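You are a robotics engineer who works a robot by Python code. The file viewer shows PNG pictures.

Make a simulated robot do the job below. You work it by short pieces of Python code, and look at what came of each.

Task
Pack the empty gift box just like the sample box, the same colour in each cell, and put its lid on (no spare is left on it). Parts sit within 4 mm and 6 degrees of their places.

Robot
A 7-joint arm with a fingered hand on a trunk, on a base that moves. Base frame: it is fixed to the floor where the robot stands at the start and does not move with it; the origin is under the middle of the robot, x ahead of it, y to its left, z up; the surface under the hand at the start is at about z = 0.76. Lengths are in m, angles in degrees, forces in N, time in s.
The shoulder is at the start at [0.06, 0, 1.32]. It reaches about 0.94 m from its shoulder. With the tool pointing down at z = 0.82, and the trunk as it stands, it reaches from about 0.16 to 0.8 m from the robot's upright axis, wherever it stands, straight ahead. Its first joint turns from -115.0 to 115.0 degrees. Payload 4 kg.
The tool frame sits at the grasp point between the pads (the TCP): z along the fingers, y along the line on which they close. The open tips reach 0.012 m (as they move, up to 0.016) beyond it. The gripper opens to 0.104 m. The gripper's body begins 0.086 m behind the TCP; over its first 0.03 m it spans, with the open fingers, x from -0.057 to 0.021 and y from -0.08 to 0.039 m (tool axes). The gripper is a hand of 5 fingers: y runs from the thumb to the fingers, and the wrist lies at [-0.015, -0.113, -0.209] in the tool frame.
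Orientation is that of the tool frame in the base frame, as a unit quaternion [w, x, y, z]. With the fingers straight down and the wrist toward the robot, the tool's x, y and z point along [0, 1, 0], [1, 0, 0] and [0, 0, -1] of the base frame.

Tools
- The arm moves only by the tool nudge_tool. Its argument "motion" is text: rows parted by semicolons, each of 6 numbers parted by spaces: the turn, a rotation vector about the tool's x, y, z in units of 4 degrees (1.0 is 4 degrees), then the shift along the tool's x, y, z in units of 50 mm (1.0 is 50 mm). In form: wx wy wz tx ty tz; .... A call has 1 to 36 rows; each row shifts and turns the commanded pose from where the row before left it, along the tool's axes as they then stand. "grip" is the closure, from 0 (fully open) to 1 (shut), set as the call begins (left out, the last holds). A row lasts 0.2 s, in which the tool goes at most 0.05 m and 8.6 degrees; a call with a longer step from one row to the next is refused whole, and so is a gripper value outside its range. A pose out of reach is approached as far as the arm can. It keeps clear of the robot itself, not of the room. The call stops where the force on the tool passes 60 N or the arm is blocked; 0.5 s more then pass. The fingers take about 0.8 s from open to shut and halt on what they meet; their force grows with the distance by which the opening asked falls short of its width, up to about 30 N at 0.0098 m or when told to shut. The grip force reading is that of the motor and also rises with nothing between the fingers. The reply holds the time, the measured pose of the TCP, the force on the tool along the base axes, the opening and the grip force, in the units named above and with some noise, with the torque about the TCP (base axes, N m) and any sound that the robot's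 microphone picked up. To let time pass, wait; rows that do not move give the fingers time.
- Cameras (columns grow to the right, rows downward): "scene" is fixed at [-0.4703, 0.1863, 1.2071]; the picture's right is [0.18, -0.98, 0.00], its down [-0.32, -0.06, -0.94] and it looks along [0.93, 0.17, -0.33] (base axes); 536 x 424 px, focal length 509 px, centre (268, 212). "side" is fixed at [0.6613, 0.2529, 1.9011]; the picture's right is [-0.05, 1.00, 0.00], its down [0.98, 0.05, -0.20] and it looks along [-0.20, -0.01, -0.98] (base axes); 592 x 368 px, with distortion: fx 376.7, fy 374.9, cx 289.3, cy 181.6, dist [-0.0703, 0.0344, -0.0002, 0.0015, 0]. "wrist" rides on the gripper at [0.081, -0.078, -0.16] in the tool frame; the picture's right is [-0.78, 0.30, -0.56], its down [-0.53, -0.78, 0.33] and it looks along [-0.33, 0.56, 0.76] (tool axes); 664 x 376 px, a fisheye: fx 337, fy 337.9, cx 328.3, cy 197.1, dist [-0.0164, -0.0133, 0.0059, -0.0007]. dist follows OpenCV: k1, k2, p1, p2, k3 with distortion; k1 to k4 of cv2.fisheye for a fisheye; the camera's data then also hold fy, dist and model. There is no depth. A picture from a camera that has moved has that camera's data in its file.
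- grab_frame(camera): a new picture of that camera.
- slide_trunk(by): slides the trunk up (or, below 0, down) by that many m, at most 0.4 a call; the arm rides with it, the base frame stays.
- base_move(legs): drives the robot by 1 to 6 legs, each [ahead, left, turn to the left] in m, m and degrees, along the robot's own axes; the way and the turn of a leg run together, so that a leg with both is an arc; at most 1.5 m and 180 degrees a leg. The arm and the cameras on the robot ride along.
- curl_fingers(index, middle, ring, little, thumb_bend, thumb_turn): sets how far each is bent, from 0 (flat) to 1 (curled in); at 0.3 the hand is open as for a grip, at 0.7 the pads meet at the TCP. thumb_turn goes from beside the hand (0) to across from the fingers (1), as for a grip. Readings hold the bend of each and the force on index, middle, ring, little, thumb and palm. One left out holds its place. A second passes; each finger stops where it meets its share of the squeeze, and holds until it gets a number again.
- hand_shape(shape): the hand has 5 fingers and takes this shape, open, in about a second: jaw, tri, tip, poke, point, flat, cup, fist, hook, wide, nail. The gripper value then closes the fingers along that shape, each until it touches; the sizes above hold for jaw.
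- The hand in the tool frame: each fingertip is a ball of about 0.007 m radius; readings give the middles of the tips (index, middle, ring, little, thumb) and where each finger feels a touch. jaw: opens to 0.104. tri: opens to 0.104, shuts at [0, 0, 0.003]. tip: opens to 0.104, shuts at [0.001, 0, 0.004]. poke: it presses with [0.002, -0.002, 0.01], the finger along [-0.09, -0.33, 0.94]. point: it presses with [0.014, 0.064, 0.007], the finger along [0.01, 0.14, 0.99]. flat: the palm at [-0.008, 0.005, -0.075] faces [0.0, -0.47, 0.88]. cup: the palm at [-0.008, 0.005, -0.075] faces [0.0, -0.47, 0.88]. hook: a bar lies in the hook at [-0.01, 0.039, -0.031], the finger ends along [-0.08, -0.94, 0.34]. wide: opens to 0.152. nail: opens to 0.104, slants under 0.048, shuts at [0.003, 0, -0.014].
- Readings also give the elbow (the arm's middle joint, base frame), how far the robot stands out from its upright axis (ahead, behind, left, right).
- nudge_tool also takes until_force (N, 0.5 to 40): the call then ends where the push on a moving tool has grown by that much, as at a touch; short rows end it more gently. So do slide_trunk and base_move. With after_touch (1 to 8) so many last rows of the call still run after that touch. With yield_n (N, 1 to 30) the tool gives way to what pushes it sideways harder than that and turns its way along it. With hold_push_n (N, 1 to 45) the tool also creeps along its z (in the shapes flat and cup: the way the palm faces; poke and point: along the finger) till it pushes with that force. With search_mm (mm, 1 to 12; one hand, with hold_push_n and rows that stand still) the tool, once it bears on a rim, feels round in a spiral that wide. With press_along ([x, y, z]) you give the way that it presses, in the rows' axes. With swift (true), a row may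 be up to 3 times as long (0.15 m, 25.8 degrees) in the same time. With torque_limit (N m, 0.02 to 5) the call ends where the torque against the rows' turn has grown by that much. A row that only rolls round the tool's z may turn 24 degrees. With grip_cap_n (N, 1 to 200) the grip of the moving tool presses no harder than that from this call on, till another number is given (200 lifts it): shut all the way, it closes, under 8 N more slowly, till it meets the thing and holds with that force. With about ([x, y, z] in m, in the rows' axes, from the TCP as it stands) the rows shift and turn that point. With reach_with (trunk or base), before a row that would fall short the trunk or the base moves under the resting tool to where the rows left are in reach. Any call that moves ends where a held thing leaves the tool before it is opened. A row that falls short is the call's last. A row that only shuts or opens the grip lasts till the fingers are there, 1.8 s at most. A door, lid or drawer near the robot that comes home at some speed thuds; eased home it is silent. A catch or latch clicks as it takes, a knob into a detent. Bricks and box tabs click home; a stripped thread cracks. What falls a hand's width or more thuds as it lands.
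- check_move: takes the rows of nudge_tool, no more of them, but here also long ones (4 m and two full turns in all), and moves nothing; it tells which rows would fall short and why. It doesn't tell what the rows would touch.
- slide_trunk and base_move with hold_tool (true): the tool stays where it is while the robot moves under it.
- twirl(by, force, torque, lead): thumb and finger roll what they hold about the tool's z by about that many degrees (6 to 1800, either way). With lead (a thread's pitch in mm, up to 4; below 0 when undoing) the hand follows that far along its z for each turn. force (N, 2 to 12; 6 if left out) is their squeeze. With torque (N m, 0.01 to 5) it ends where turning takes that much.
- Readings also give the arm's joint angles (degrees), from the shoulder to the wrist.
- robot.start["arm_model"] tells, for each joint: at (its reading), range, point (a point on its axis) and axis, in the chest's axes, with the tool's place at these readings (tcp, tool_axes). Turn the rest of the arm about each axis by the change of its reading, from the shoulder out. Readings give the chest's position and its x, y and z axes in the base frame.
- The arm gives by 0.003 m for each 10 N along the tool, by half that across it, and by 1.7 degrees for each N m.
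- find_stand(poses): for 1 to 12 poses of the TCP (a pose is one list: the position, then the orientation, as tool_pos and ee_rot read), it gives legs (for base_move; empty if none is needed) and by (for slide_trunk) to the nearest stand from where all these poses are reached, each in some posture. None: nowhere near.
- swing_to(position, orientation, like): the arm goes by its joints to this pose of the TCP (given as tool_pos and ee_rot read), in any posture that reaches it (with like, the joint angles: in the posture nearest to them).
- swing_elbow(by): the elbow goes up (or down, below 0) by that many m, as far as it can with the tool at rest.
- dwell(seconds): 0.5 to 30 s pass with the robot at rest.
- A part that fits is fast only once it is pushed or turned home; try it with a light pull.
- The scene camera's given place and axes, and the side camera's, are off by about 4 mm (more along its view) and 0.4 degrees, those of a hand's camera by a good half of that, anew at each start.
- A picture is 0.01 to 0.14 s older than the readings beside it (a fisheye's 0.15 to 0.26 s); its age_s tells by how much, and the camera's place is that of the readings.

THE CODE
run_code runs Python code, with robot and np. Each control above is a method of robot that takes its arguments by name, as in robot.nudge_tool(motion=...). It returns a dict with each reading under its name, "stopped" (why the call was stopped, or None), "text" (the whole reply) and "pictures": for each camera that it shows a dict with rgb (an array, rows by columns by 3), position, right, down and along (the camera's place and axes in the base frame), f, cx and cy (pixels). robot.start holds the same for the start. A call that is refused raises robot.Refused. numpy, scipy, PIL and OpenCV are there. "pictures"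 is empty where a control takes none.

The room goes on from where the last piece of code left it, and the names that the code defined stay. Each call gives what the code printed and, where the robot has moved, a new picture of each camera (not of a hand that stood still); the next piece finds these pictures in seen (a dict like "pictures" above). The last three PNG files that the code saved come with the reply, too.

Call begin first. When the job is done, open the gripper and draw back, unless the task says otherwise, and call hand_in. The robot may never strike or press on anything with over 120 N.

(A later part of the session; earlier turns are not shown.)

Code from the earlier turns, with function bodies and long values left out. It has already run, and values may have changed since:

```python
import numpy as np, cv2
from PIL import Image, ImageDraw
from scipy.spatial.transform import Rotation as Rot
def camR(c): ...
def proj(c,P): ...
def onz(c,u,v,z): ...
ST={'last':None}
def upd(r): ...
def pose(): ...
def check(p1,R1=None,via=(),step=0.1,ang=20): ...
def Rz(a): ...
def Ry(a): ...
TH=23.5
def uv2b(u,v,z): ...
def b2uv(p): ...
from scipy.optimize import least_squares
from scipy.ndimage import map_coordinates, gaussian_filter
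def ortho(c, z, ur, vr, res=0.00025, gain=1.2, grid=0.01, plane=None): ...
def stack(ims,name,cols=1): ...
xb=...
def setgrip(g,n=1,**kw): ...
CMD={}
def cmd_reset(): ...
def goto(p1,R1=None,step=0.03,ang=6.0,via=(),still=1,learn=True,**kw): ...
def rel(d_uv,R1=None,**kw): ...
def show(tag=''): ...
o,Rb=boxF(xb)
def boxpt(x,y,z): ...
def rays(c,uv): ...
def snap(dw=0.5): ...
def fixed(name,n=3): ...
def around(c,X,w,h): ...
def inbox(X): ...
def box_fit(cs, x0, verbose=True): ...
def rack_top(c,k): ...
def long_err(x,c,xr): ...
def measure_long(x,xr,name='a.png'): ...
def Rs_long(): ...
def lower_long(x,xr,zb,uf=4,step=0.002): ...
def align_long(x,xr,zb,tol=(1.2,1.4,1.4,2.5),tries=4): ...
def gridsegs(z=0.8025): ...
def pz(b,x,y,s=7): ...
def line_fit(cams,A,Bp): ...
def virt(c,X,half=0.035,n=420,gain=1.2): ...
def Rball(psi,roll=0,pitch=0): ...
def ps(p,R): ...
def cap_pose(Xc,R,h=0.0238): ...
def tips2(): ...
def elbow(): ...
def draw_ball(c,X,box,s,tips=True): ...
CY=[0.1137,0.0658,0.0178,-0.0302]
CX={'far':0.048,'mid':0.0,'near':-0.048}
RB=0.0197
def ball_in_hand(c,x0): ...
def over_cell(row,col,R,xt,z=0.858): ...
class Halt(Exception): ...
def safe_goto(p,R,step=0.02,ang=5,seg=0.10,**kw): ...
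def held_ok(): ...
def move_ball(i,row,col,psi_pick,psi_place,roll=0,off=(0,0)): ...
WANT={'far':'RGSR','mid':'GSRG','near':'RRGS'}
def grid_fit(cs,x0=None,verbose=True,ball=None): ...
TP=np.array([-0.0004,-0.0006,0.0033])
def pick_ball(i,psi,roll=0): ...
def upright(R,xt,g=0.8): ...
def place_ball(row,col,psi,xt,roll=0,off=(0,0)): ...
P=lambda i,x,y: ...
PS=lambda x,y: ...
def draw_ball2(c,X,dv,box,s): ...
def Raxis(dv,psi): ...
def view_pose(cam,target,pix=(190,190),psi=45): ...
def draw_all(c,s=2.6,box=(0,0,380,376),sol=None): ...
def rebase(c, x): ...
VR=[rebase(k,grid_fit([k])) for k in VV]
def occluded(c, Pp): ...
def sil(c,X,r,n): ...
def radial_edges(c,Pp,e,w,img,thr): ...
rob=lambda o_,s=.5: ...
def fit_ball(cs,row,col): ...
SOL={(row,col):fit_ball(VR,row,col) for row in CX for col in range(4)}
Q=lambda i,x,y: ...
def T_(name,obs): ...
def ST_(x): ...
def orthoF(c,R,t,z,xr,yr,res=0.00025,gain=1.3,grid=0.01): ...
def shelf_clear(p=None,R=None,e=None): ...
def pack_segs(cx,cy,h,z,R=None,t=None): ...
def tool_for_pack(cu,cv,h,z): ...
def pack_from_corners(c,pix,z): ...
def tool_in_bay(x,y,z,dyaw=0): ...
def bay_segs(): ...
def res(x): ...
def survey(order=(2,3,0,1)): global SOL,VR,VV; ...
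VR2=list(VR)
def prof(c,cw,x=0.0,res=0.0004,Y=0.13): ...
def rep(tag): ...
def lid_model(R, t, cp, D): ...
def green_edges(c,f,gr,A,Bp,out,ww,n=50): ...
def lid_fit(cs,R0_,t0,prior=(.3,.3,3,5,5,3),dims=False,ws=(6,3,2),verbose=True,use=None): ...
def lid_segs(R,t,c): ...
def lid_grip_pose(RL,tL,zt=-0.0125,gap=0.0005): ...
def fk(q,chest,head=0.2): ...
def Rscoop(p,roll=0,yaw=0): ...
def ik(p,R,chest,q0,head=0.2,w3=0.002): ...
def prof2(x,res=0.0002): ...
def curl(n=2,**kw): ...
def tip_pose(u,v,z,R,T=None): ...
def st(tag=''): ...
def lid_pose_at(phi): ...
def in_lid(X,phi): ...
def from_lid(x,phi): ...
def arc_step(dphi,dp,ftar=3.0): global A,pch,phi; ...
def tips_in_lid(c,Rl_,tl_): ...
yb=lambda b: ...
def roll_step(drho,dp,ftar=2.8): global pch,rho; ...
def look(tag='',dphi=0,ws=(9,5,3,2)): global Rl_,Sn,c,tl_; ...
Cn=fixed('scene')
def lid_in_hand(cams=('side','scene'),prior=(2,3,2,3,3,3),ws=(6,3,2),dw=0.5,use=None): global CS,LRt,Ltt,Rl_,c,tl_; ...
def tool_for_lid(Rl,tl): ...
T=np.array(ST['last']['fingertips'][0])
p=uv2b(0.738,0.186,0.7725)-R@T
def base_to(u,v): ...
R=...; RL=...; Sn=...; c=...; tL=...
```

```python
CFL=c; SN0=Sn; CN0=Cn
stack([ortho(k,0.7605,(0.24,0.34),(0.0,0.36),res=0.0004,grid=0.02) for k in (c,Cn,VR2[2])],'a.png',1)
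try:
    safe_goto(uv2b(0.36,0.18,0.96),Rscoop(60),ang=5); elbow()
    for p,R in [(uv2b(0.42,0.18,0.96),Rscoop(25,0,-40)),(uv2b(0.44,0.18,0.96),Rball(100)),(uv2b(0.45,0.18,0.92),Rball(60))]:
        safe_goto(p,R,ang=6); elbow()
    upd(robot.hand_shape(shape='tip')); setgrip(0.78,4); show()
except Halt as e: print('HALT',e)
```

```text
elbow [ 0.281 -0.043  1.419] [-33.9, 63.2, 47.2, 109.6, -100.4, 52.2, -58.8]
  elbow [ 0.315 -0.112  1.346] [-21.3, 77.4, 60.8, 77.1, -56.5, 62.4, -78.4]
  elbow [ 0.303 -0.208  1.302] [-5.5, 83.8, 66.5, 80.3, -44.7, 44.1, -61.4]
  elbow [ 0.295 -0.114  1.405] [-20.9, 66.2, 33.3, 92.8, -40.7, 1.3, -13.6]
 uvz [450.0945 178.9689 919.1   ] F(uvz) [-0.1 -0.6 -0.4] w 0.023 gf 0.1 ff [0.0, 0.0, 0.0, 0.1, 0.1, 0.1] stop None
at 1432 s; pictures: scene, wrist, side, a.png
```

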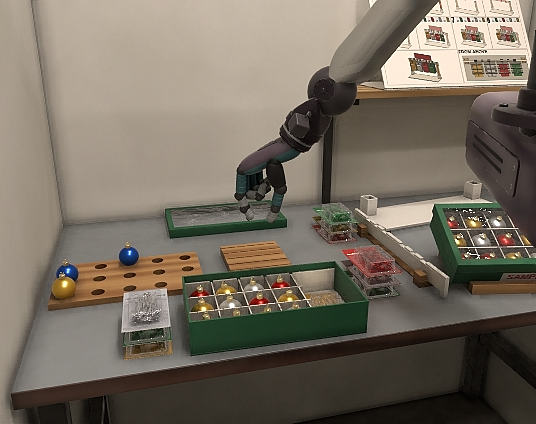

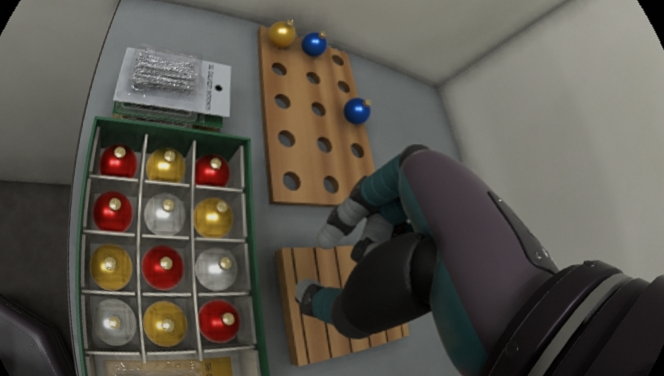

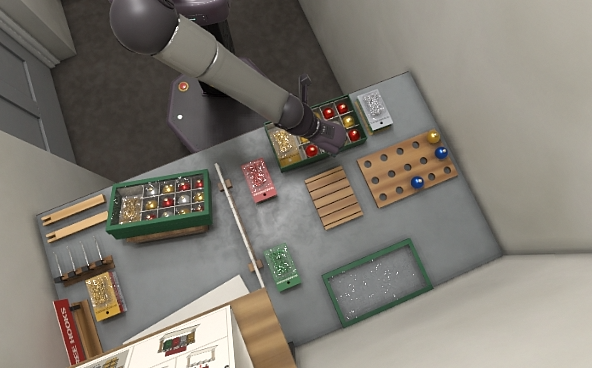

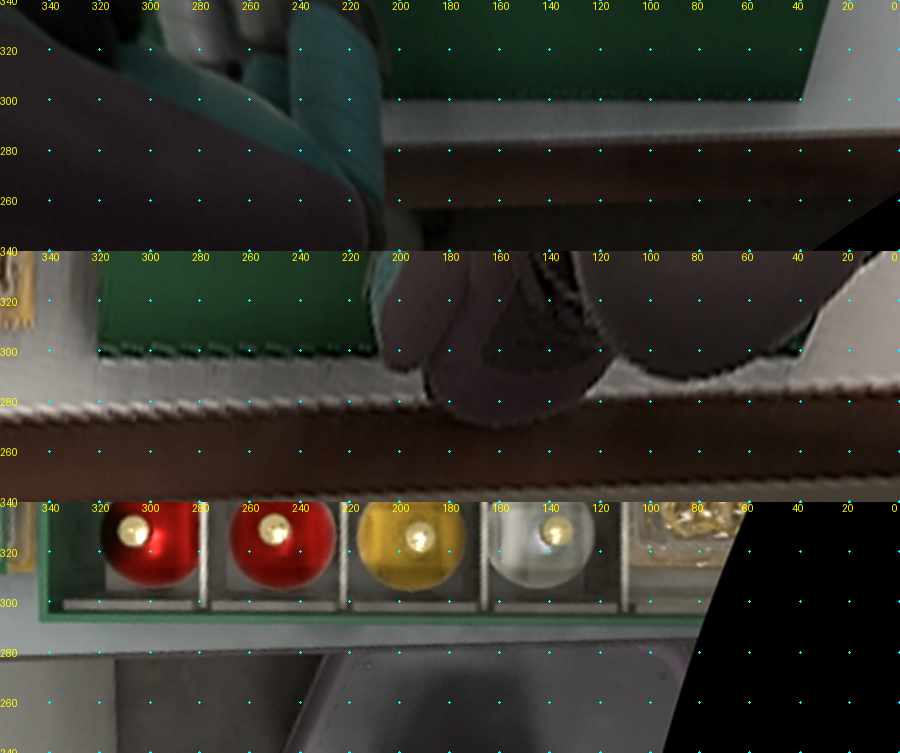

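```python
def fit_ball(cs,row,col,verbose=True):
    X=boxpt(CX[row],CY[col],0.7824); colr=WANT[row][col]
    F=[k.setdefault('_f',gaussian_filter(k['rgb'].astype(float),(.5,.5,0))) for k in cs]; I=[f[...,0] for f in F]
    for w in (6,3,2):
        ob=[]
        for k,im in zip(cs,I):
            Pp,e=sil(k,X,RB,64); q,ok=radial_edges(k,Pp,e,w,im,8); ok&=~occluded(k,Pp)
            if ok.sum(): ob.append((k,rays(k,q[ok])@camR(k)))
        def res(x):
            Xx=np.r_[x[:2],0.7824]; out=[]
            for k,rr in ob: d=Xx-k['position']; L=np.linalg.norm(d); out.append((np.arccos(np.clip(rr@(d/L),-1,1))-np.arcsin(x[2]/L))*337)
            return np.r_[rob(np.concatenate(out)),(x[2]-RB)/0.0002]
        s=least_squares(res,np.r_[X[:2],RB],x_scale=.001); X=np.r_[s.x[:2],0.7824]
    r1=np.sqrt(np.mean(s.fun**2))
    I=[{'R':f[...,1],'G':f[...,2],'S':f[...,0]-f[...,2]}[colr] for f in F]; t=np.linspace(0,2*np.pi,24,endpoint=False)[:,None]; e=np.cos(t)*[1,0,0]+np.sin(t)*[0,1,0]
    g=np.arange(-0.014,0.01401,0.0004); GX,GY=np.meshgrid(g,g,indexing='ij'); Pg=X+np.stack([GX,GY,np.full_like(GX,0.0262)],-1)
    M=np.sort([map_coordinates(im,[p[...,1],p[...,0]],order=1,mode='nearest') for im,p in zip(I,[proj(k,Pg) for k in cs])],0)[max(0,len(cs)//2-1)]
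    M=gaussian_filter(np.minimum(M,np.percentile(M,93)),6); M[np.hypot(GX,GY)>0.009]=-999; i=np.unravel_index(M.argmax(),M.shape); Cp=Pg[i].copy()
    for w in (3,2,1.5):
        ob=[]
        for k,im in zip(cs,I):
            q,ok=radial_edges(k,Cp+e*0.0048,e,w,im,4); ob+= [onz(k,*qq,Cp[2]) for qq in q[ok]]
        ob=np.array(ob); s=least_squares(lambda x:np.r_[rob((np.hypot(ob[:,0]-x[0],ob[:,1]-x[1])-x[2])*1500),(x[2]-.0048)/.0002],np.r_[Cp[:2],.0048],x_scale=.001); Cp[:2]=s.x[:2]
    d=Cp-X; eb=(inbox(X)-[CX[row],CY[col],0.7824])*1000; db=Rb.T@d
    if verbose: print(row,col,colr,'off',eb[:2].round(1),'rms %.2f'%r1,'tilt',np.degrees(db[:2]/db[2]).round(1),'= %.1f'%np.degrees(np.hypot(*db[:2])/db[2]),'n',len(ob))
    return X,d/np.linalg.norm(d)
print('survey 2 again'); [fit_ball(VR2,'far',k) for k in range(4)]
try:
    survey(); print(ST['last']['time']); elbow()
except Halt as e: print('HALT',e)
stack([draw_all(k,sol=SOL) for k in VR[1:3]],'a.png',2)
```

```text
survey 2 again
far 0 R off [-1.  -0.8] rms 0.38 tilt [-5.9 -1.6] = 6.1 n 96
far 1 G off [0.5 1.1] rms 0.31 tilt [3.4 7.7] = 8.5 n 96
far 2 S off [1.8 0.9] rms 0.31 tilt [2.8 3.5] = 4.5 n 90
far 3 R off [0.4 0.9] rms 0.35 tilt [3.4 4.2] = 5.4 n 96
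  grid u 374.4 v 180.4 yaw -0.45 [56, 56, 57, 55, 60, 60, 57, 57, 50, 46, 60, 60, 57, 57, 53, 46, 59, 60, 53, 54, 55, 28, 58, 56] rms 0.32
far 0 R off [-0.9 -0.8] rms 0.40 tilt [-5.9 -1.1] = 6.0 n 96
far 1 G off [0.6 1.2] rms 0.32 tilt [3.4 7.5] = 8.2 n 96
far 2 S off [1.8 0.9] rms 0.28 tilt [2.7 3.3] = 4.3 n 88
far 3 R off [0.4 0.9] rms 0.40 tilt [3.5 4.1] = 5.4 n 96
mid 0 G off [ 0.  -0.3] rms 0.31 tilt [-0.1  1.7] = 1.7 n 95
mid 1 S off [1.3 1.1] rms 0.29 tilt [-0.1  2.5] = 2.5 n 90
mid 2 R off [-0.7  1.1] rms 0.35 tilt [ 0.9 -0.2] = 0.9 n 96
mid 3 G off [-1.4 -0.3] rms 0.30 tilt [-0.4 -1.8] = 1.8 n 87
near 0 R off [-0.3 -2.2] rms 0.37 tilt [3.  1.1] = 3.2 n 95
near 1 R off [-0.9 -0.9] rms 0.32 tilt [6.6 0.2] = 6.6 n 96
near 2 G off [-0.7 -0.7] rms 0.25 tilt [ 1.1 -1.8] = 2.1 n 85
near 3 S off [0.9 0.5] rms 0.27 tilt [2.7 0.6] = 2.8 n 87
1442.0
  elbow [0.165 0.153 1.421] [-76.1, 64.8, -16.2, 88.9, -20.2, 29.1, 64.7]
at 1442 s; pictures: scene, wrist, side, a.png
```

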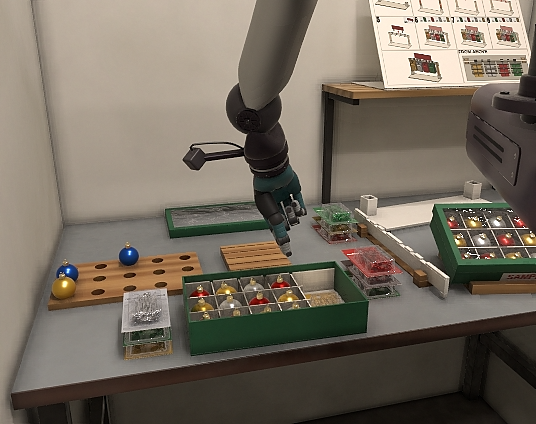

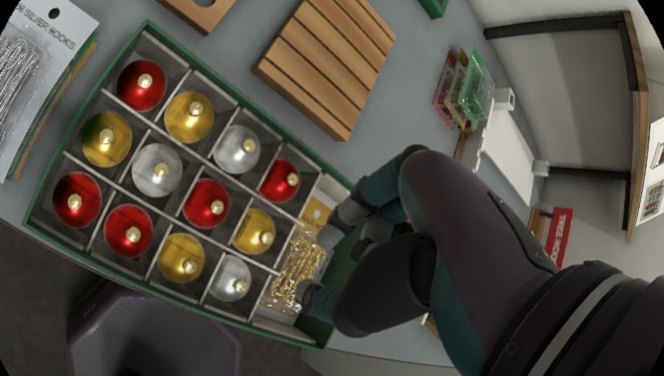

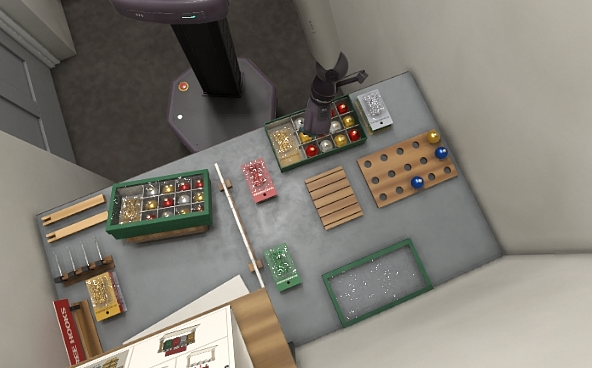

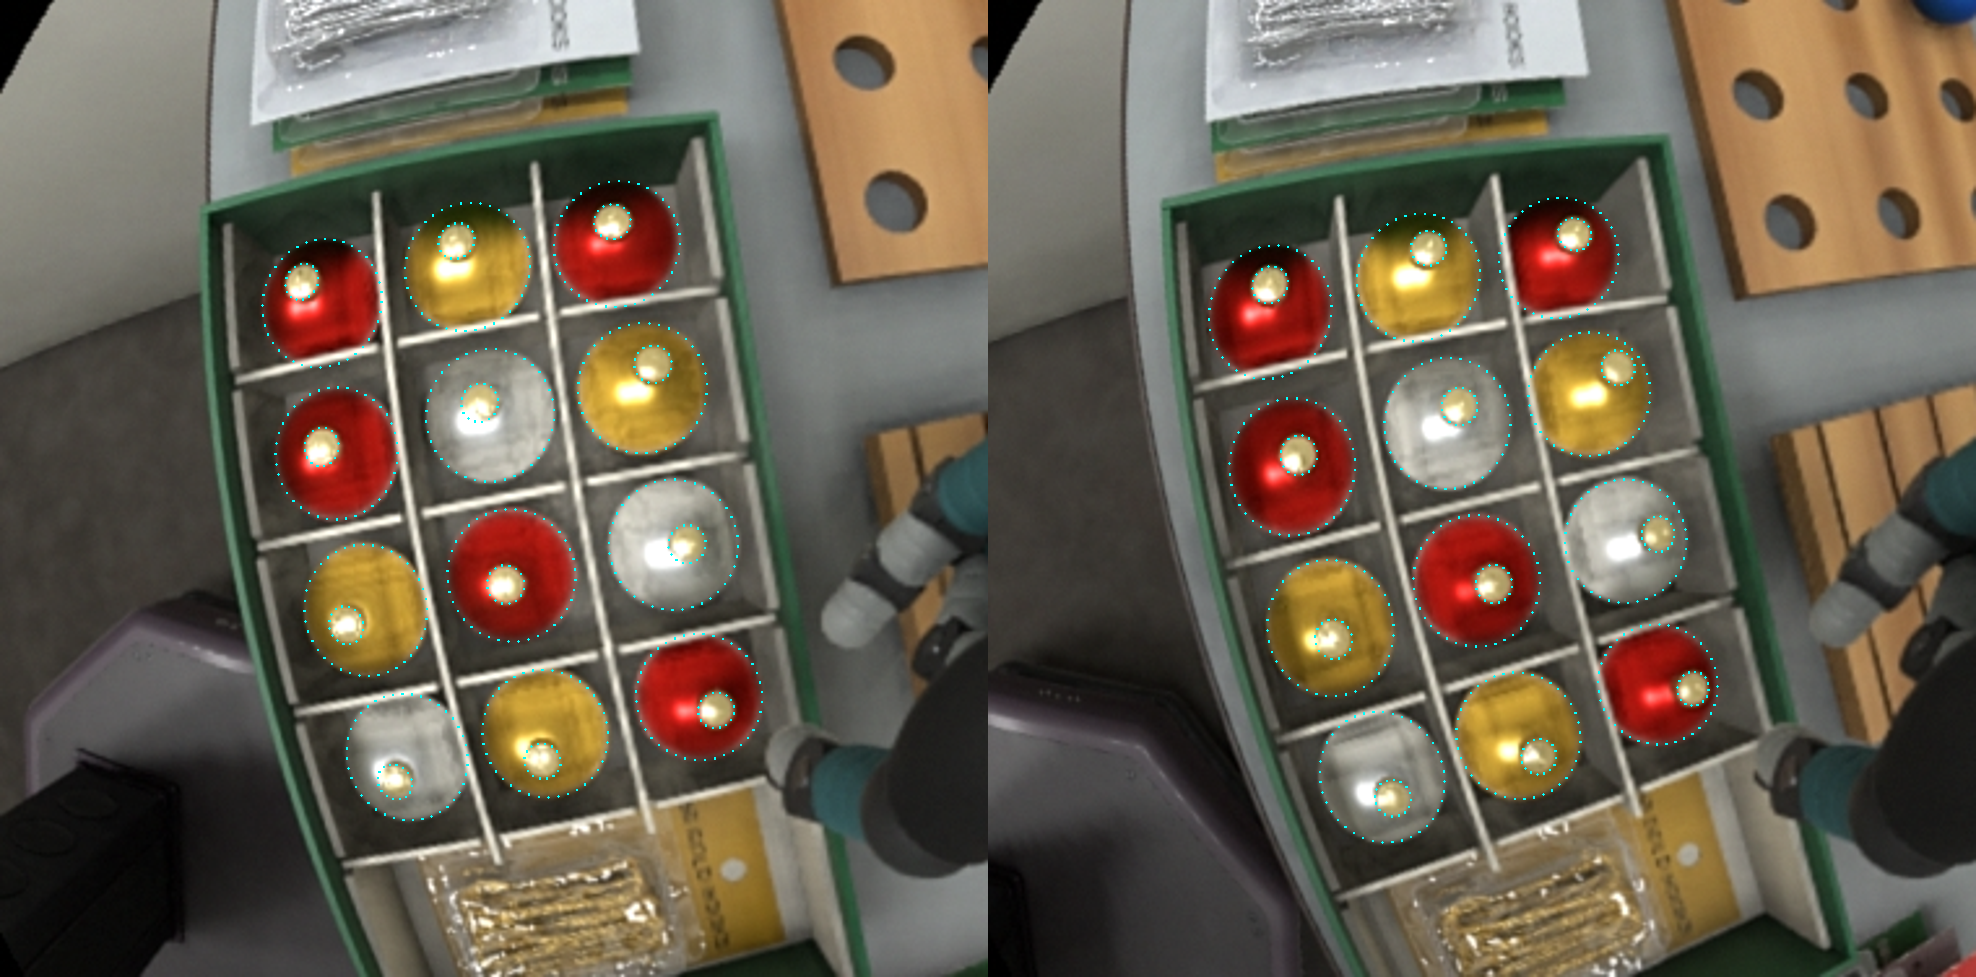

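```python
upd(robot.hand_shape(shape='poke')); r=upd(robot.nudge_tool(motion='0 0 0 0 0 0; 0 0 0 0 0 0; 0 0 0 0 0 0')); print(r['fingertips']); TPK=np.array(r['fingertips'][0])
CAPZ=0.8086
def capxy(k,key,guess,ws=(3,2,1.5)):
    f=k.setdefault('_f',gaussian_filter(k['rgb'].astype(float),(.5,.5,0))); im={'R':f[...,1],'G':f[...,2],'S':f[...,0]-f[...,2]}[WANT[key[0]][key[1]]]
    t=np.linspace(0,2*np.pi,32,endpoint=False)[:,None]; e=np.cos(t)*[1,0,0]+np.sin(t)*[0,1,0]; Cp=np.r_[guess[:2],CAPZ]
    for w in ws:
        q,ok=radial_edges(k,Cp+e*0.0048,e,w,im,5)
        if ok.sum()<12: return None
        ob=np.array([onz(k,*qq,CAPZ) for qq in q[ok]]); s=least_squares(lambda x:np.r_[rob((np.hypot(ob[:,0]-x[0],ob[:,1]-x[1])-x[2])*1500),(x[2]-.0049)/.0002],np.r_[Cp[:2],.0049],x_scale=.001); Cp[:2]=s.x[:2]
    return Cp
def cap_of(key): X,dv=SOL[key]; return X+dv*0.0262/dv[2]
def push_plan(key,psi=None,aim=(0,0)):
    X,dv=SOL[key]; th=dv[:2]/dv[2]-(Rb@np.r_[np.radians(aim),0])[:2]; ang=np.linalg.norm(th); d=np.r_[-th/ang,0]
    if psi is None: psi=np.degrees(np.arctan2(th[1],th[0]))-TH
    return d,ang*0.0459,Rball(psi)
def mark(k,pts_,box,s=6):
    im=Image.fromarray(np.clip(k['rgb']*1.3,0,255).astype(np.uint8)).crop(box); im=im.resize((int(im.width*s),int(im.height*s)),Image.BICUBIC); dr=ImageDraw.Draw(im); t=np.linspace(0,2*np.pi,20,endpoint=False)[:,None]
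    for C in pts_:
        if C is None: continue
        for q in proj(k,C+0.0049*(np.cos(t)*[1,0,0]+np.sin(t)*[0,1,0])): x,y=(q[0]-box[0]+.5)*s,(q[1]-box[1]+.5)*s; dr.ellipse([x-1,y-1,x+1,y+1],fill=(0,255,255))
    return im
key=('far',1); d,need,R=push_plan(key); C=cap_of(key); print(b2uv(d),need)
try:
    P0=C-d*0.0145-R@TPK; safe_goto(P0+[0,0,0.05],R,ang=5); safe_goto(P0+[0,0,0.012],R,step=0.008); elbow()
    c=snap(); cs_={k:capxy(c,k,cap_of(k)) for k in SOL}; print({k:(None if v is None else (b2uv(v-cap_of(k))[:2]*1000).round(1).tolist()) for k,v in cs_.items()})
    mark(c,cs_.values(),(100,140,400,376),4).save('a.png')
except Halt as e: print('HALT',e)
```

```text
[[0.0029, -0.0009, 0.0032], [-0.0084, -0.0039, -0.0469], [-0.0249, -0.0072, -0.055], [-0.0381, -0.0075, -0.0613], [0.0057, -0.0035, -0.0407]]
[-0.4241 -0.9056  0.    ] 0.006583835497553586
  elbow [ 0.301 -0.001  1.334] [-40.4, 78.8, 20.0, 77.6, -76.3, -7.6, 29.5]
{('far', 0): [-0.2, -0.0], ('far', 1): [0.2, -0.0], ('far', 2): [0.0, -0.1], ('far', 3): None, ('mid', 0): [-0.2, -0.1], ('mid', 1): [-0.4, -0.2], ('mid', 2): None, ('mid', 3): None, ('near', 0): [-0.1, -0.2], ('near', 1): [-0.0, -0.1], ('near', 2): None, ('near', 3): None}
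at 1451 s; pictures: scene, wrist, side, a.png
```

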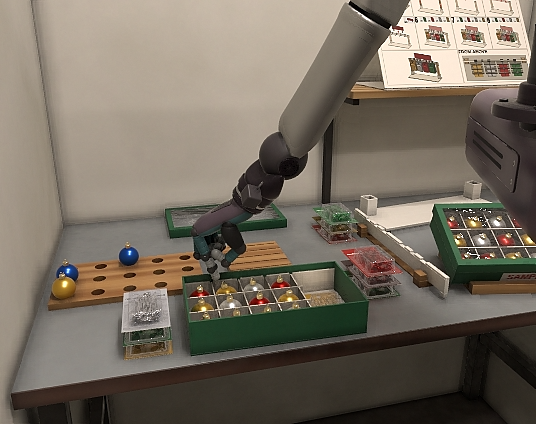

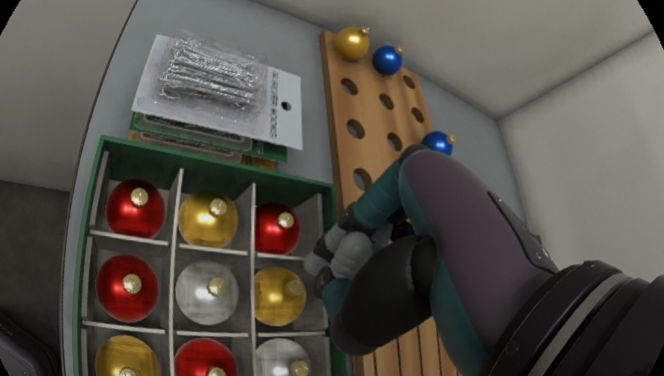

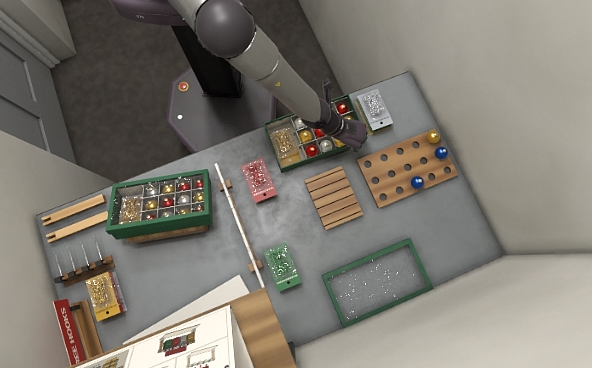

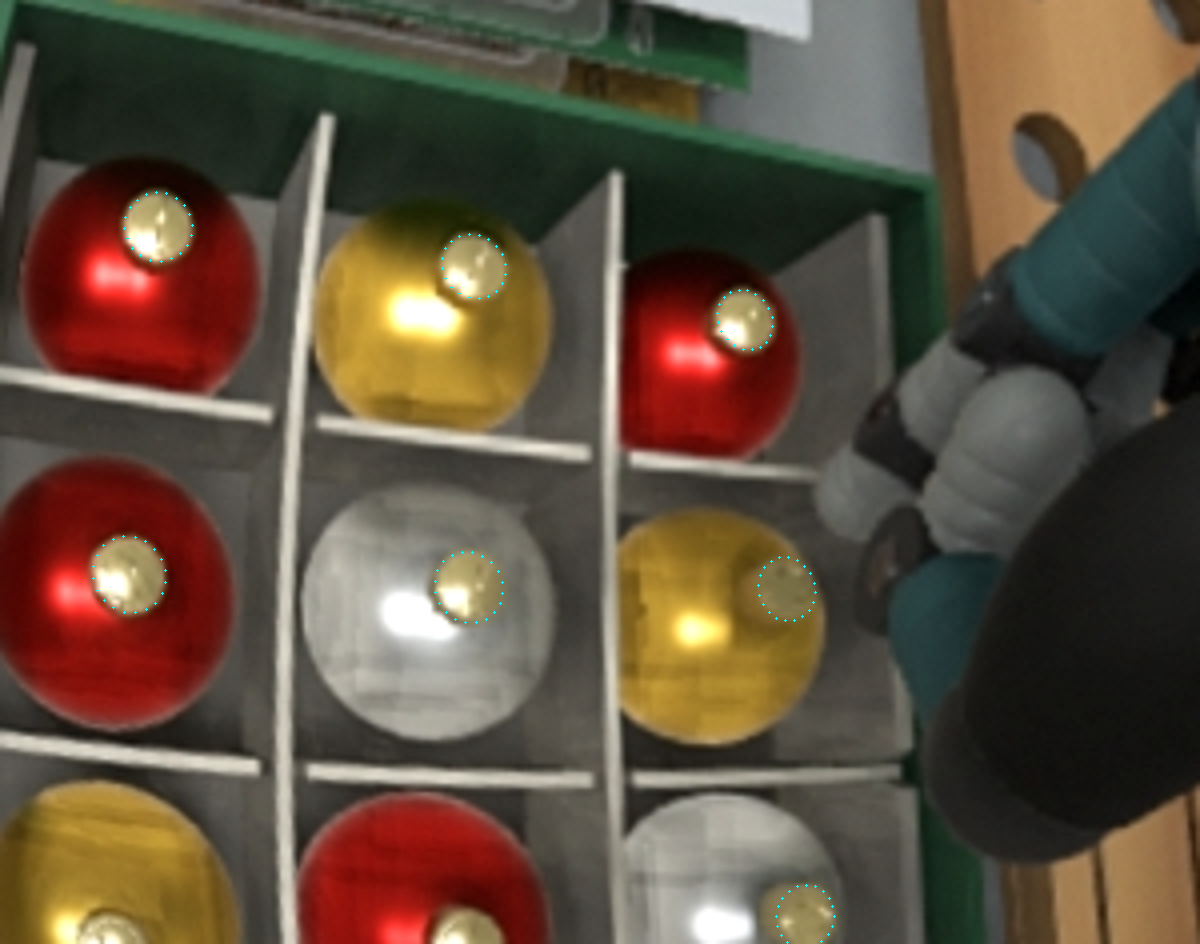

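```python
def measure_cap(key,guess):
    c=snap(); ref=[(capxy(c,k,cap_of(k)),cap_of(k)) for k in SOL if k!=key]; dd=np.array([a-b for a,b in ref if a is not None and np.linalg.norm(a-b)<0.003]); sh=np.median(dd,0) if len(dd) else np.zeros(3)
    C=capxy(c,key,guess+sh,ws=(6,4,2,1.5)); return (None if C is None else C-sh),sh,c
def trim(key,psi=None,tries=3,tol=0.0009,reach=0.0122,R=None,aim=(0,0)):
    d,need,R0_=push_plan(key,psi,aim); R=R0_ if R is None else R; C=cap_of(key); X0,dv0=SOL[key]; C0=C.copy(); Ct=C+d*need; sh=np.zeros(3); ims=[]
    P0=C-d*(reach+0.002)-R@TPK
    if np.linalg.norm((CMD['p']-P0)[:2])>0.006 or np.degrees(Rot.from_matrix(CMD['R'].T@R).magnitude())>5:
        if CMD['p'][2]<0.835: rel([0,0,0.84-CMD['p'][2]],step=0.012)
        safe_goto(P0+[0,0,0.035],R,ang=6)
    for it in range(tries):
        e=Ct-C; need=np.linalg.norm(e); d=e/need
        P0=C+sh*[1,1,0]-d*(reach+0.002)-R@TPK; goto(P0+[0,0,0.012],R,step=0.008,still=0)
        r=goto(P0,R,step=0.003,until_force=2.2)
        if r['stopped']: show('touch'); rel([0,0,0.012],step=0.004); break
        r=goto(P0+d*(0.002+need*0.85),R,step=0.0008,still=1,learn=False); ff=r['finger forces'][0]
        goto(CMD['p']-d*0.002+[0,0,0.012],R,via=[(CMD['p']-d*0.002,R)],step=0.004,still=0)
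        Cn_,sh,c=measure_cap(key,C+d*need*0.8); ims.append(mark(c,[None if Cn_ is None else Cn_+sh,Ct+sh],around(c,Ct,70,70),5))
        if Cn_ is None: print('  cap not seen'); break
        print('  ',key,'pushed %.1f -> moved'%(need*850),(b2uv(Cn_-C)[:2]*1000).round(1),'left',(b2uv(Ct-Cn_)[:2]*1000).round(1),'ff',ff,'cam shift',(b2uv(sh)[:2]*1000).round(1)); C=Cn_
        mv=(C-C0)*[1,1,0]; X=X0+mv*RB/0.0459; dv=C-X; SOL[key]=(X,dv/np.linalg.norm(dv))
        e=Ct-C
        if np.linalg.norm(e)<tol or e@d<0.3*np.linalg.norm(e): break
    return ims
try: stack(trim(('far',1)),'a.png',3)
except Halt as e: print('HALT',e)
```

```text
('far', 1) pushed 5.6 -> moved [-2.1 -3.7] left [-0.7 -2.2] ff 0.0 cam shift [0.5 0.5]
   ('far', 1) pushed 2.0 -> moved [-0.3 -0.9] left [-0.4 -1.4] ff 0.1 cam shift [-0.1  0.1]
   ('far', 1) pushed 1.2 -> moved [0. 0.] left [-0.4 -1.4] ff 0.0 cam shift [-0.  -0.6]
at 1468 s; pictures: scene, wrist, side, a.png
```

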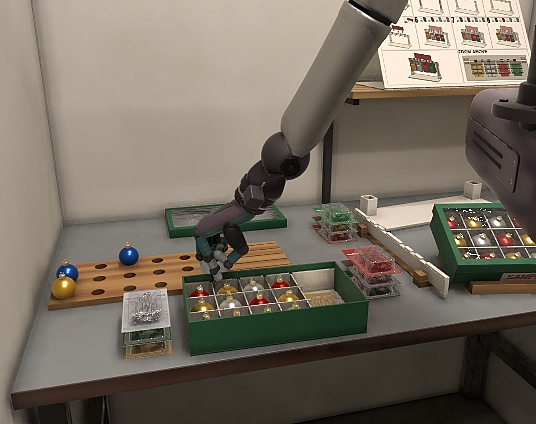

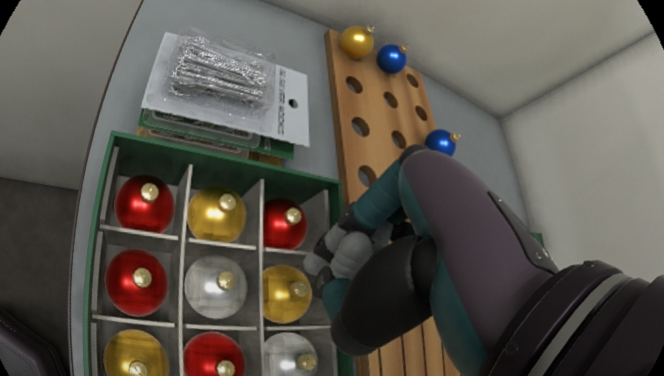

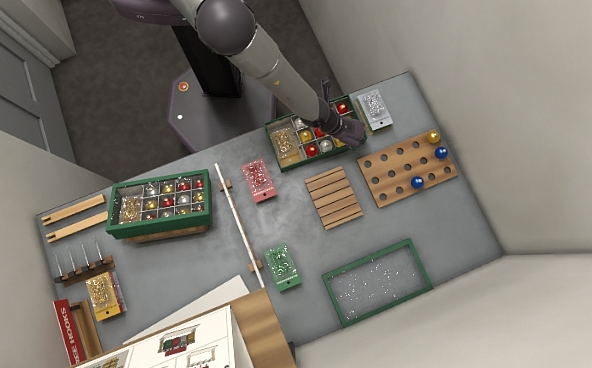

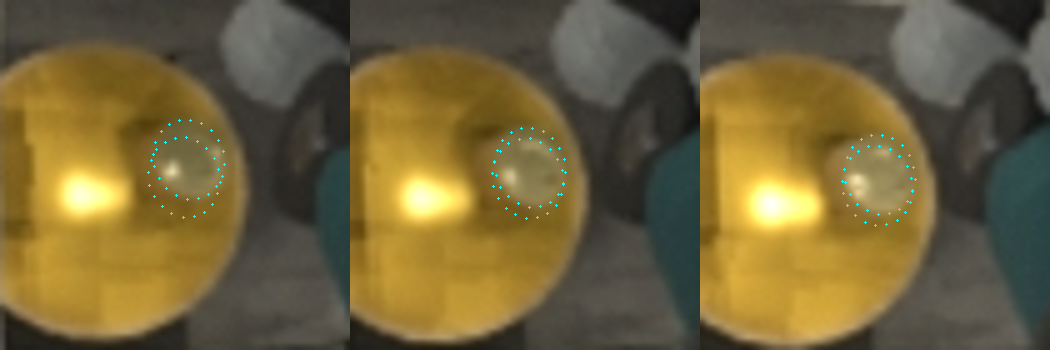

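```python
ims=[]
try:
    ims+=trim(('far',2),reach=0.0111,tries=2)[-1:]
    ims+=trim(('far',3),reach=0.0111,tries=2)[-1:]
    ims+=trim(('far',0),psi=95,reach=0.0113,tries=3)[-1:]; elbow()
    ims+=trim(('near',0),psi=25,reach=0.0111,tries=1,aim=(0.3,0.9))[-1:]; elbow()
except Halt as e: print('HALT',e)
stack(ims,'a.png',4)
```

```text
('far', 2) pushed 2.9 -> moved [-1.9 -4. ] left [-0.3  1.4] ff 0.0 cam shift [ 0.1 -0.3]
   ('far', 3) pushed 3.7 -> moved [-3.2 -4.3] left [0.4 1. ] ff 0.0 cam shift [-0.1 -1.1]
   ('far', 0) pushed 4.1 -> moved [ 3.2 -3.6] left [1.6 4.4] ff 0.0 cam shift [-0.1 -0. ]
  cap not seen
  elbow [0.275 0.072 1.324] [-53.1, 80.9, 0.0, 64.9, -113.6, -36.6, 58.4]
   ('near', 0) pushed 1.9 -> moved [-2.7 -0.7] left [0.5 0.6] ff 0.1 cam shift [0.6 0.5]
  elbow [0.101 0.214 1.354] [-91.4, 76.1, -21.2, 92.1, 13.5, -16.1, 29.2]
at 1512 s; pictures: scene, wrist, side, a.png
```

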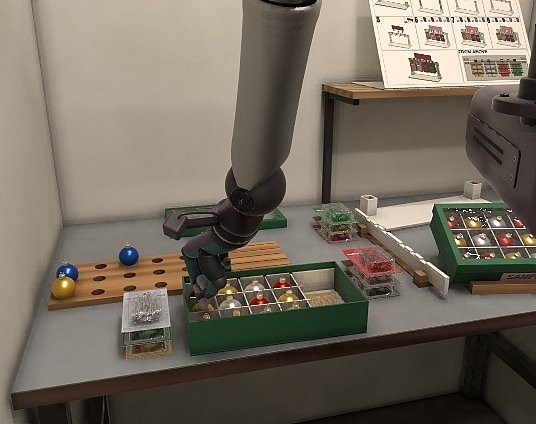

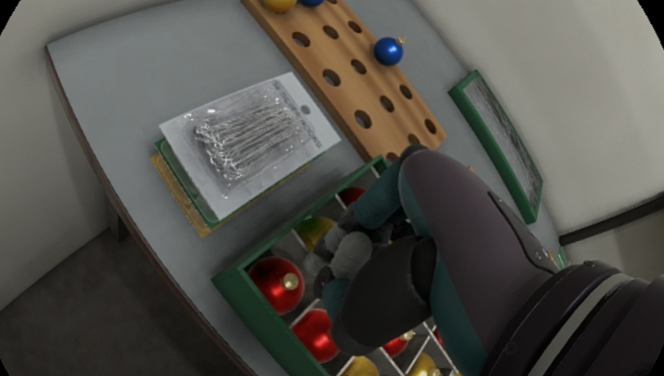

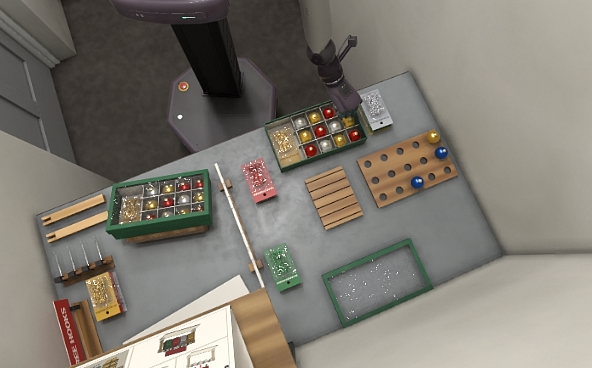

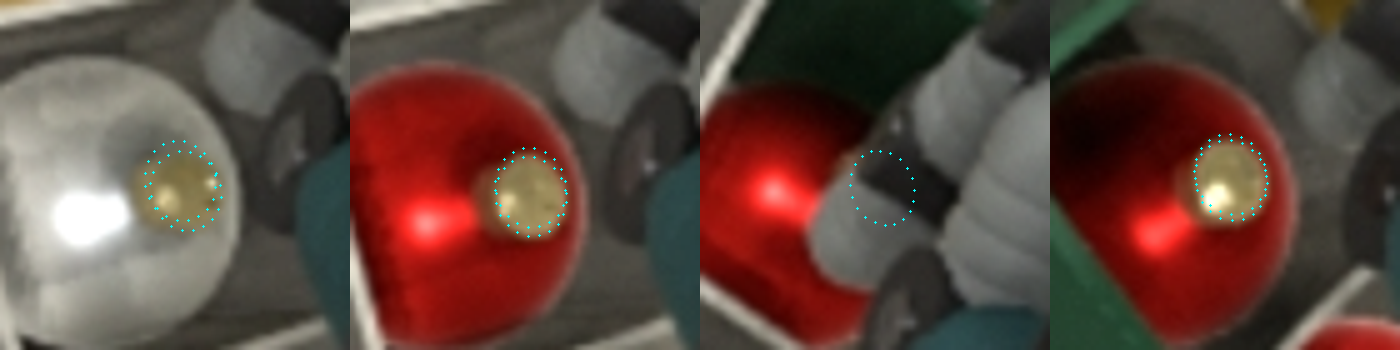

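```python
try:
    rel([0,0,0.05],step=0.015); survey(order=(1,0,3,2)); print(ST['last']['time'])
except Halt as e: print('HALT',e)
stack([draw_all(k,sol=SOL) for k in VR[1:3]],'a.png',2)
```

```text
grid u 374.3 v 180.3 yaw -0.42 [51, 54, 56, 29, 54, 56, 57, 56, 53, 47, 57, 60, 57, 56, 49, 41, 60, 60, 56, 56, 56, 54, 60, 60] rms 0.54
far 0 R off [1.1 0.1] rms 0.39 tilt [0.4 1.3] = 1.4 n 96
far 1 G off [-0.3 -0.8] rms 0.32 tilt [1.  1.9] = 2.2 n 93
far 2 S off [ 1. -1.] rms 0.31 tilt [ 0.5 -1.5] = 1.6 n 87
far 3 R off [-0.9 -1.2] rms 0.40 tilt [-0.4 -1.4] = 1.4 n 96
mid 0 G off [ 0.1 -0.3] rms 0.35 tilt [-0.1  1.7] = 1.7 n 96
mid 1 S off [1.3 1.2] rms 0.29 tilt [-0.1  2.5] = 2.5 n 90
mid 2 R off [-0.6  1.1] rms 0.33 tilt [ 0.9 -0. ] = 0.9 n 96
mid 3 G off [-1.3 -0.4] rms 0.28 tilt [-0.6 -1.7] = 1.8 n 91
near 0 R off [-1.5 -2.3] rms 0.37 tilt [-0.5  1.1] = 1.2 n 96
near 1 R off [-0.8 -0.9] rms 0.30 tilt [6.5 0.2] = 6.5 n 95
near 2 G off [-0.6 -0.7] rms 0.27 tilt [ 1.2 -1.6] = 2.0 n 90
near 3 S off [0.9 0.4] rms 0.29 tilt [2.7 0.8] = 2.8 n 88
1525.9
at 1526 s; pictures: scene, wrist, side, a.png
```

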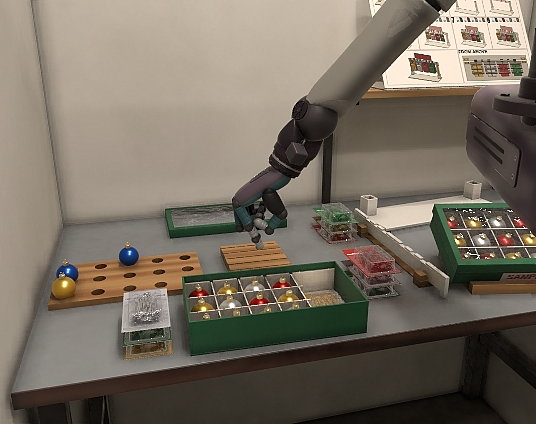

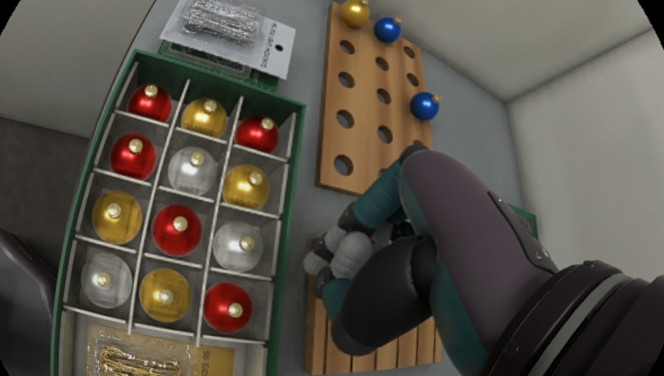

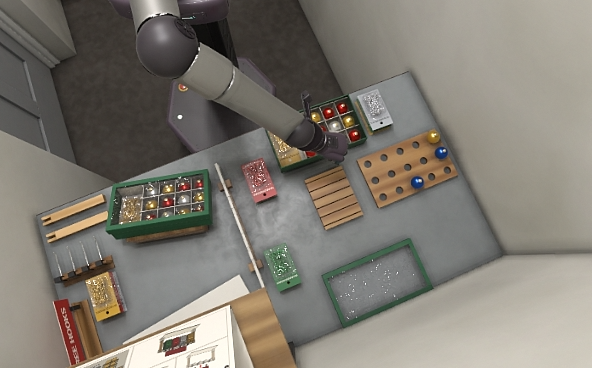

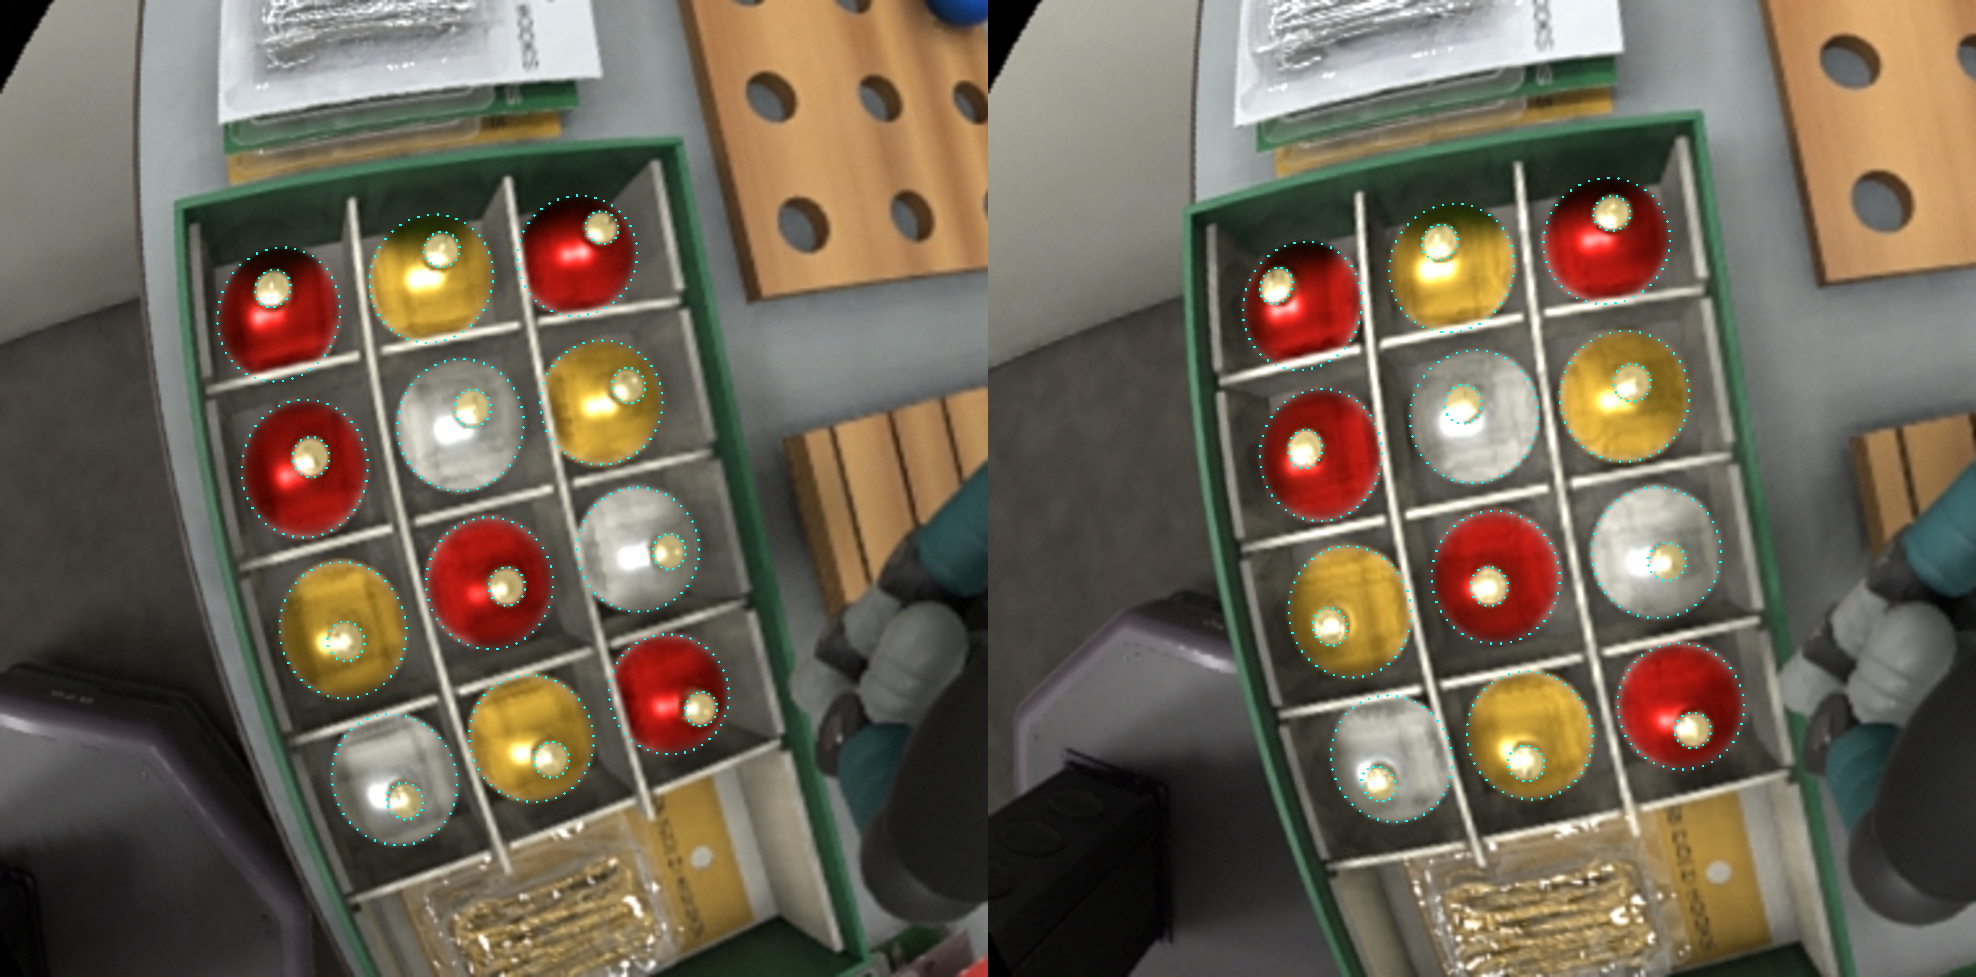

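```python
def regrip(key,psi,roll=0):
    X,dv=SOL[key]; X=X.copy(); row,col=key; R1=Rball(psi+xb[2],roll); ax=np.cross([0,0,1.],dv); R=Rot.from_rotvec(ax).as_matrix()@R1; pp=lambda h:X+dv*h-R@TP
    if CMD['p'][2]<0.85: rel([0,0,0.855-CMD['p'][2]],step=0.012)
    setgrip(0.82,2); safe_goto(pp(0.06),R,ang=5); goto(pp(0.038),R,step=0.008); X00=X.copy()
    for k in range(4):
        r=goto(pp(0.0255),R,step=0.003,until_force=2.2,still=2)
        if r['stopped']: show('at cap')
        c=snap(); xt=ball_in_hand(c,c['R'].T@(X00-c['p'])); d=c['R']@(xt-TP)+dv*0.0255; print('  off',(b2uv(d)*1000).round(1))
        if np.hypot(d[0],d[1])<0.0009: break
        if np.hypot(d[0],d[1])>0.004: raise Halt('not at the cap')
        X[:2]+=0.6*d[:2]
        if k<3: goto(pp(0.029),R,step=0.003)
    setgrip(1.0,5,grip_cap_n=7); show('grip')
    if not held_ok(): raise Halt('no grip')
    rel([0,0,0.003],step=0.001); c=snap(); xt=ball_in_hand(c,xt); R=upright(R1,xt,1.0)
    goto(over_cell(row,col,R,xt,0.7855),R,step=0.001,ang=1); c=snap(); xt=ball_in_hand(c,xt)
    r=goto(over_cell(row,col,R,xt,0.7815),R,step=0.001,until_force=2.2,still=2); show('down')
    p,Rn=pose(); print('  bauble vs cell centre',((inbox(p+Rn@xt)-[CX[row],CY[col],0.7824])*1000).round(1))
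    setgrip(0.81,3); show('open'); rel([0,0,0.012],step=0.003); rel([0,0,0.04],step=0.015)
try:
    upd(robot.hand_shape(shape='tip')); setgrip(0.82,4)
    regrip(('near',1),62); survey(order=(0,3,2))
except Halt as e: print('HALT',e)
```

```text
ball in hand [-3.5  0.  28.9] n 20 rms 0.67
  off [ 3.  -1.  -0.5]
  ball in hand [-1.  -1.4 29.1] n 18 rms 0.34
  off [ 0.  -1.1 -0.3]
  ball in hand [-2.7  0.4 28.7] n 25 rms 0.65
  off [ 2.5 -0.1 -0.2]
  ball in hand [-1.9  0.4 29.1] n 24 rms 0.67
  off [ 1.8  0.1 -0.5]
grip uvz [331.0923 244.343  812.    ] F(uvz) [ 0.9  0.7 -0.5] w 0.0087 gf 7.0 ff [6.0, 0.1, 0.0, 0.0, 5.9, 0.0] stop None
    touch: [[0.0018, 0.0035, 0.0035], -, -, -, [0.0015, -0.0062, 0.0025]]
  ball in hand [-0.9 -0.3 28.8] n 25 rms 0.61
  ball in hand [-0.9 -1.2 29.1] n 15 rms 0.47
down uvz [327.7989 247.3017 812.    ] F(uvz) [-0.8  0.5  0.5] w 0.0082 gf 6.8 ff [6.1, 0.0, 0.1, 0.0, 6.1, 0.1] stop None
    touch: [[0.002, 0.004, 0.0044], -, -, -, [0.0009, -0.0051, 0.0032]]
  bauble vs cell centre [ 0.6 -0.5  0.5]
open uvz [327.7591 247.21   811.9   ] F(uvz) [-0.8 -0.5 -0.5] w 0.0178 gf 0.1 ff [0.5, 0.0, 0.0, 0.0, 0.1, 0.1] stop None
    touch: [[0.0032, 0.0217, 0.0075], -, -, -, -]
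  grid u 374.5 v 180.2 yaw -0.40 [56, 56, 53, 44, 57, 60, 56, 56, 49, 43, 60, 60, 56, 56, 56, 55, 60, 60] rms 0.54
far 0 R off [1.  0.1] rms 0.48 tilt [0.4 1.2] = 1.3 n 72
far 1 G off [-0.3 -0.9] rms 0.30 tilt [0.9 1.8] = 2.0 n 72
far 2 S off [ 1. -1.] rms 0.29 tilt [ 0.6 -1.8] = 1.9 n 65
far 3 R off [-0.9 -1.2] rms 0.37 tilt [-0.3 -1.6] = 1.7 n 72
mid 0 G off [ 0.2 -0.2] rms 0.35 tilt [-0.2  1.2] = 1.3 n 72
mid 1 S off [1.4 1.1] rms 0.29 tilt [-0.2  2.1] = 2.1 n 66
mid 2 R off [-0.6  1.1] rms 0.35 tilt [ 0.9 -0.2] = 0.9 n 72
mid 3 G off [-1.3 -0.4] rms 0.29 tilt [-0.6 -1.8] = 1.9 n 64
near 0 R off [-1.5 -2.3] rms 0.46 tilt [-0.4  0.6] = 0.7 n 72
near 1 R off [-2.3  1.8] rms 0.35 tilt [-0.4  1.3] = 1.3 n 72
near 2 G off [-0.6 -0.7] rms 0.25 tilt [ 1.1 -1.6] = 2.0 n 66
near 3 S off [1.  0.5] rms 0.25 tilt [2.7 0.4] = 2.8 n 69
at 1563 s; pictures: scene, wrist, side
```

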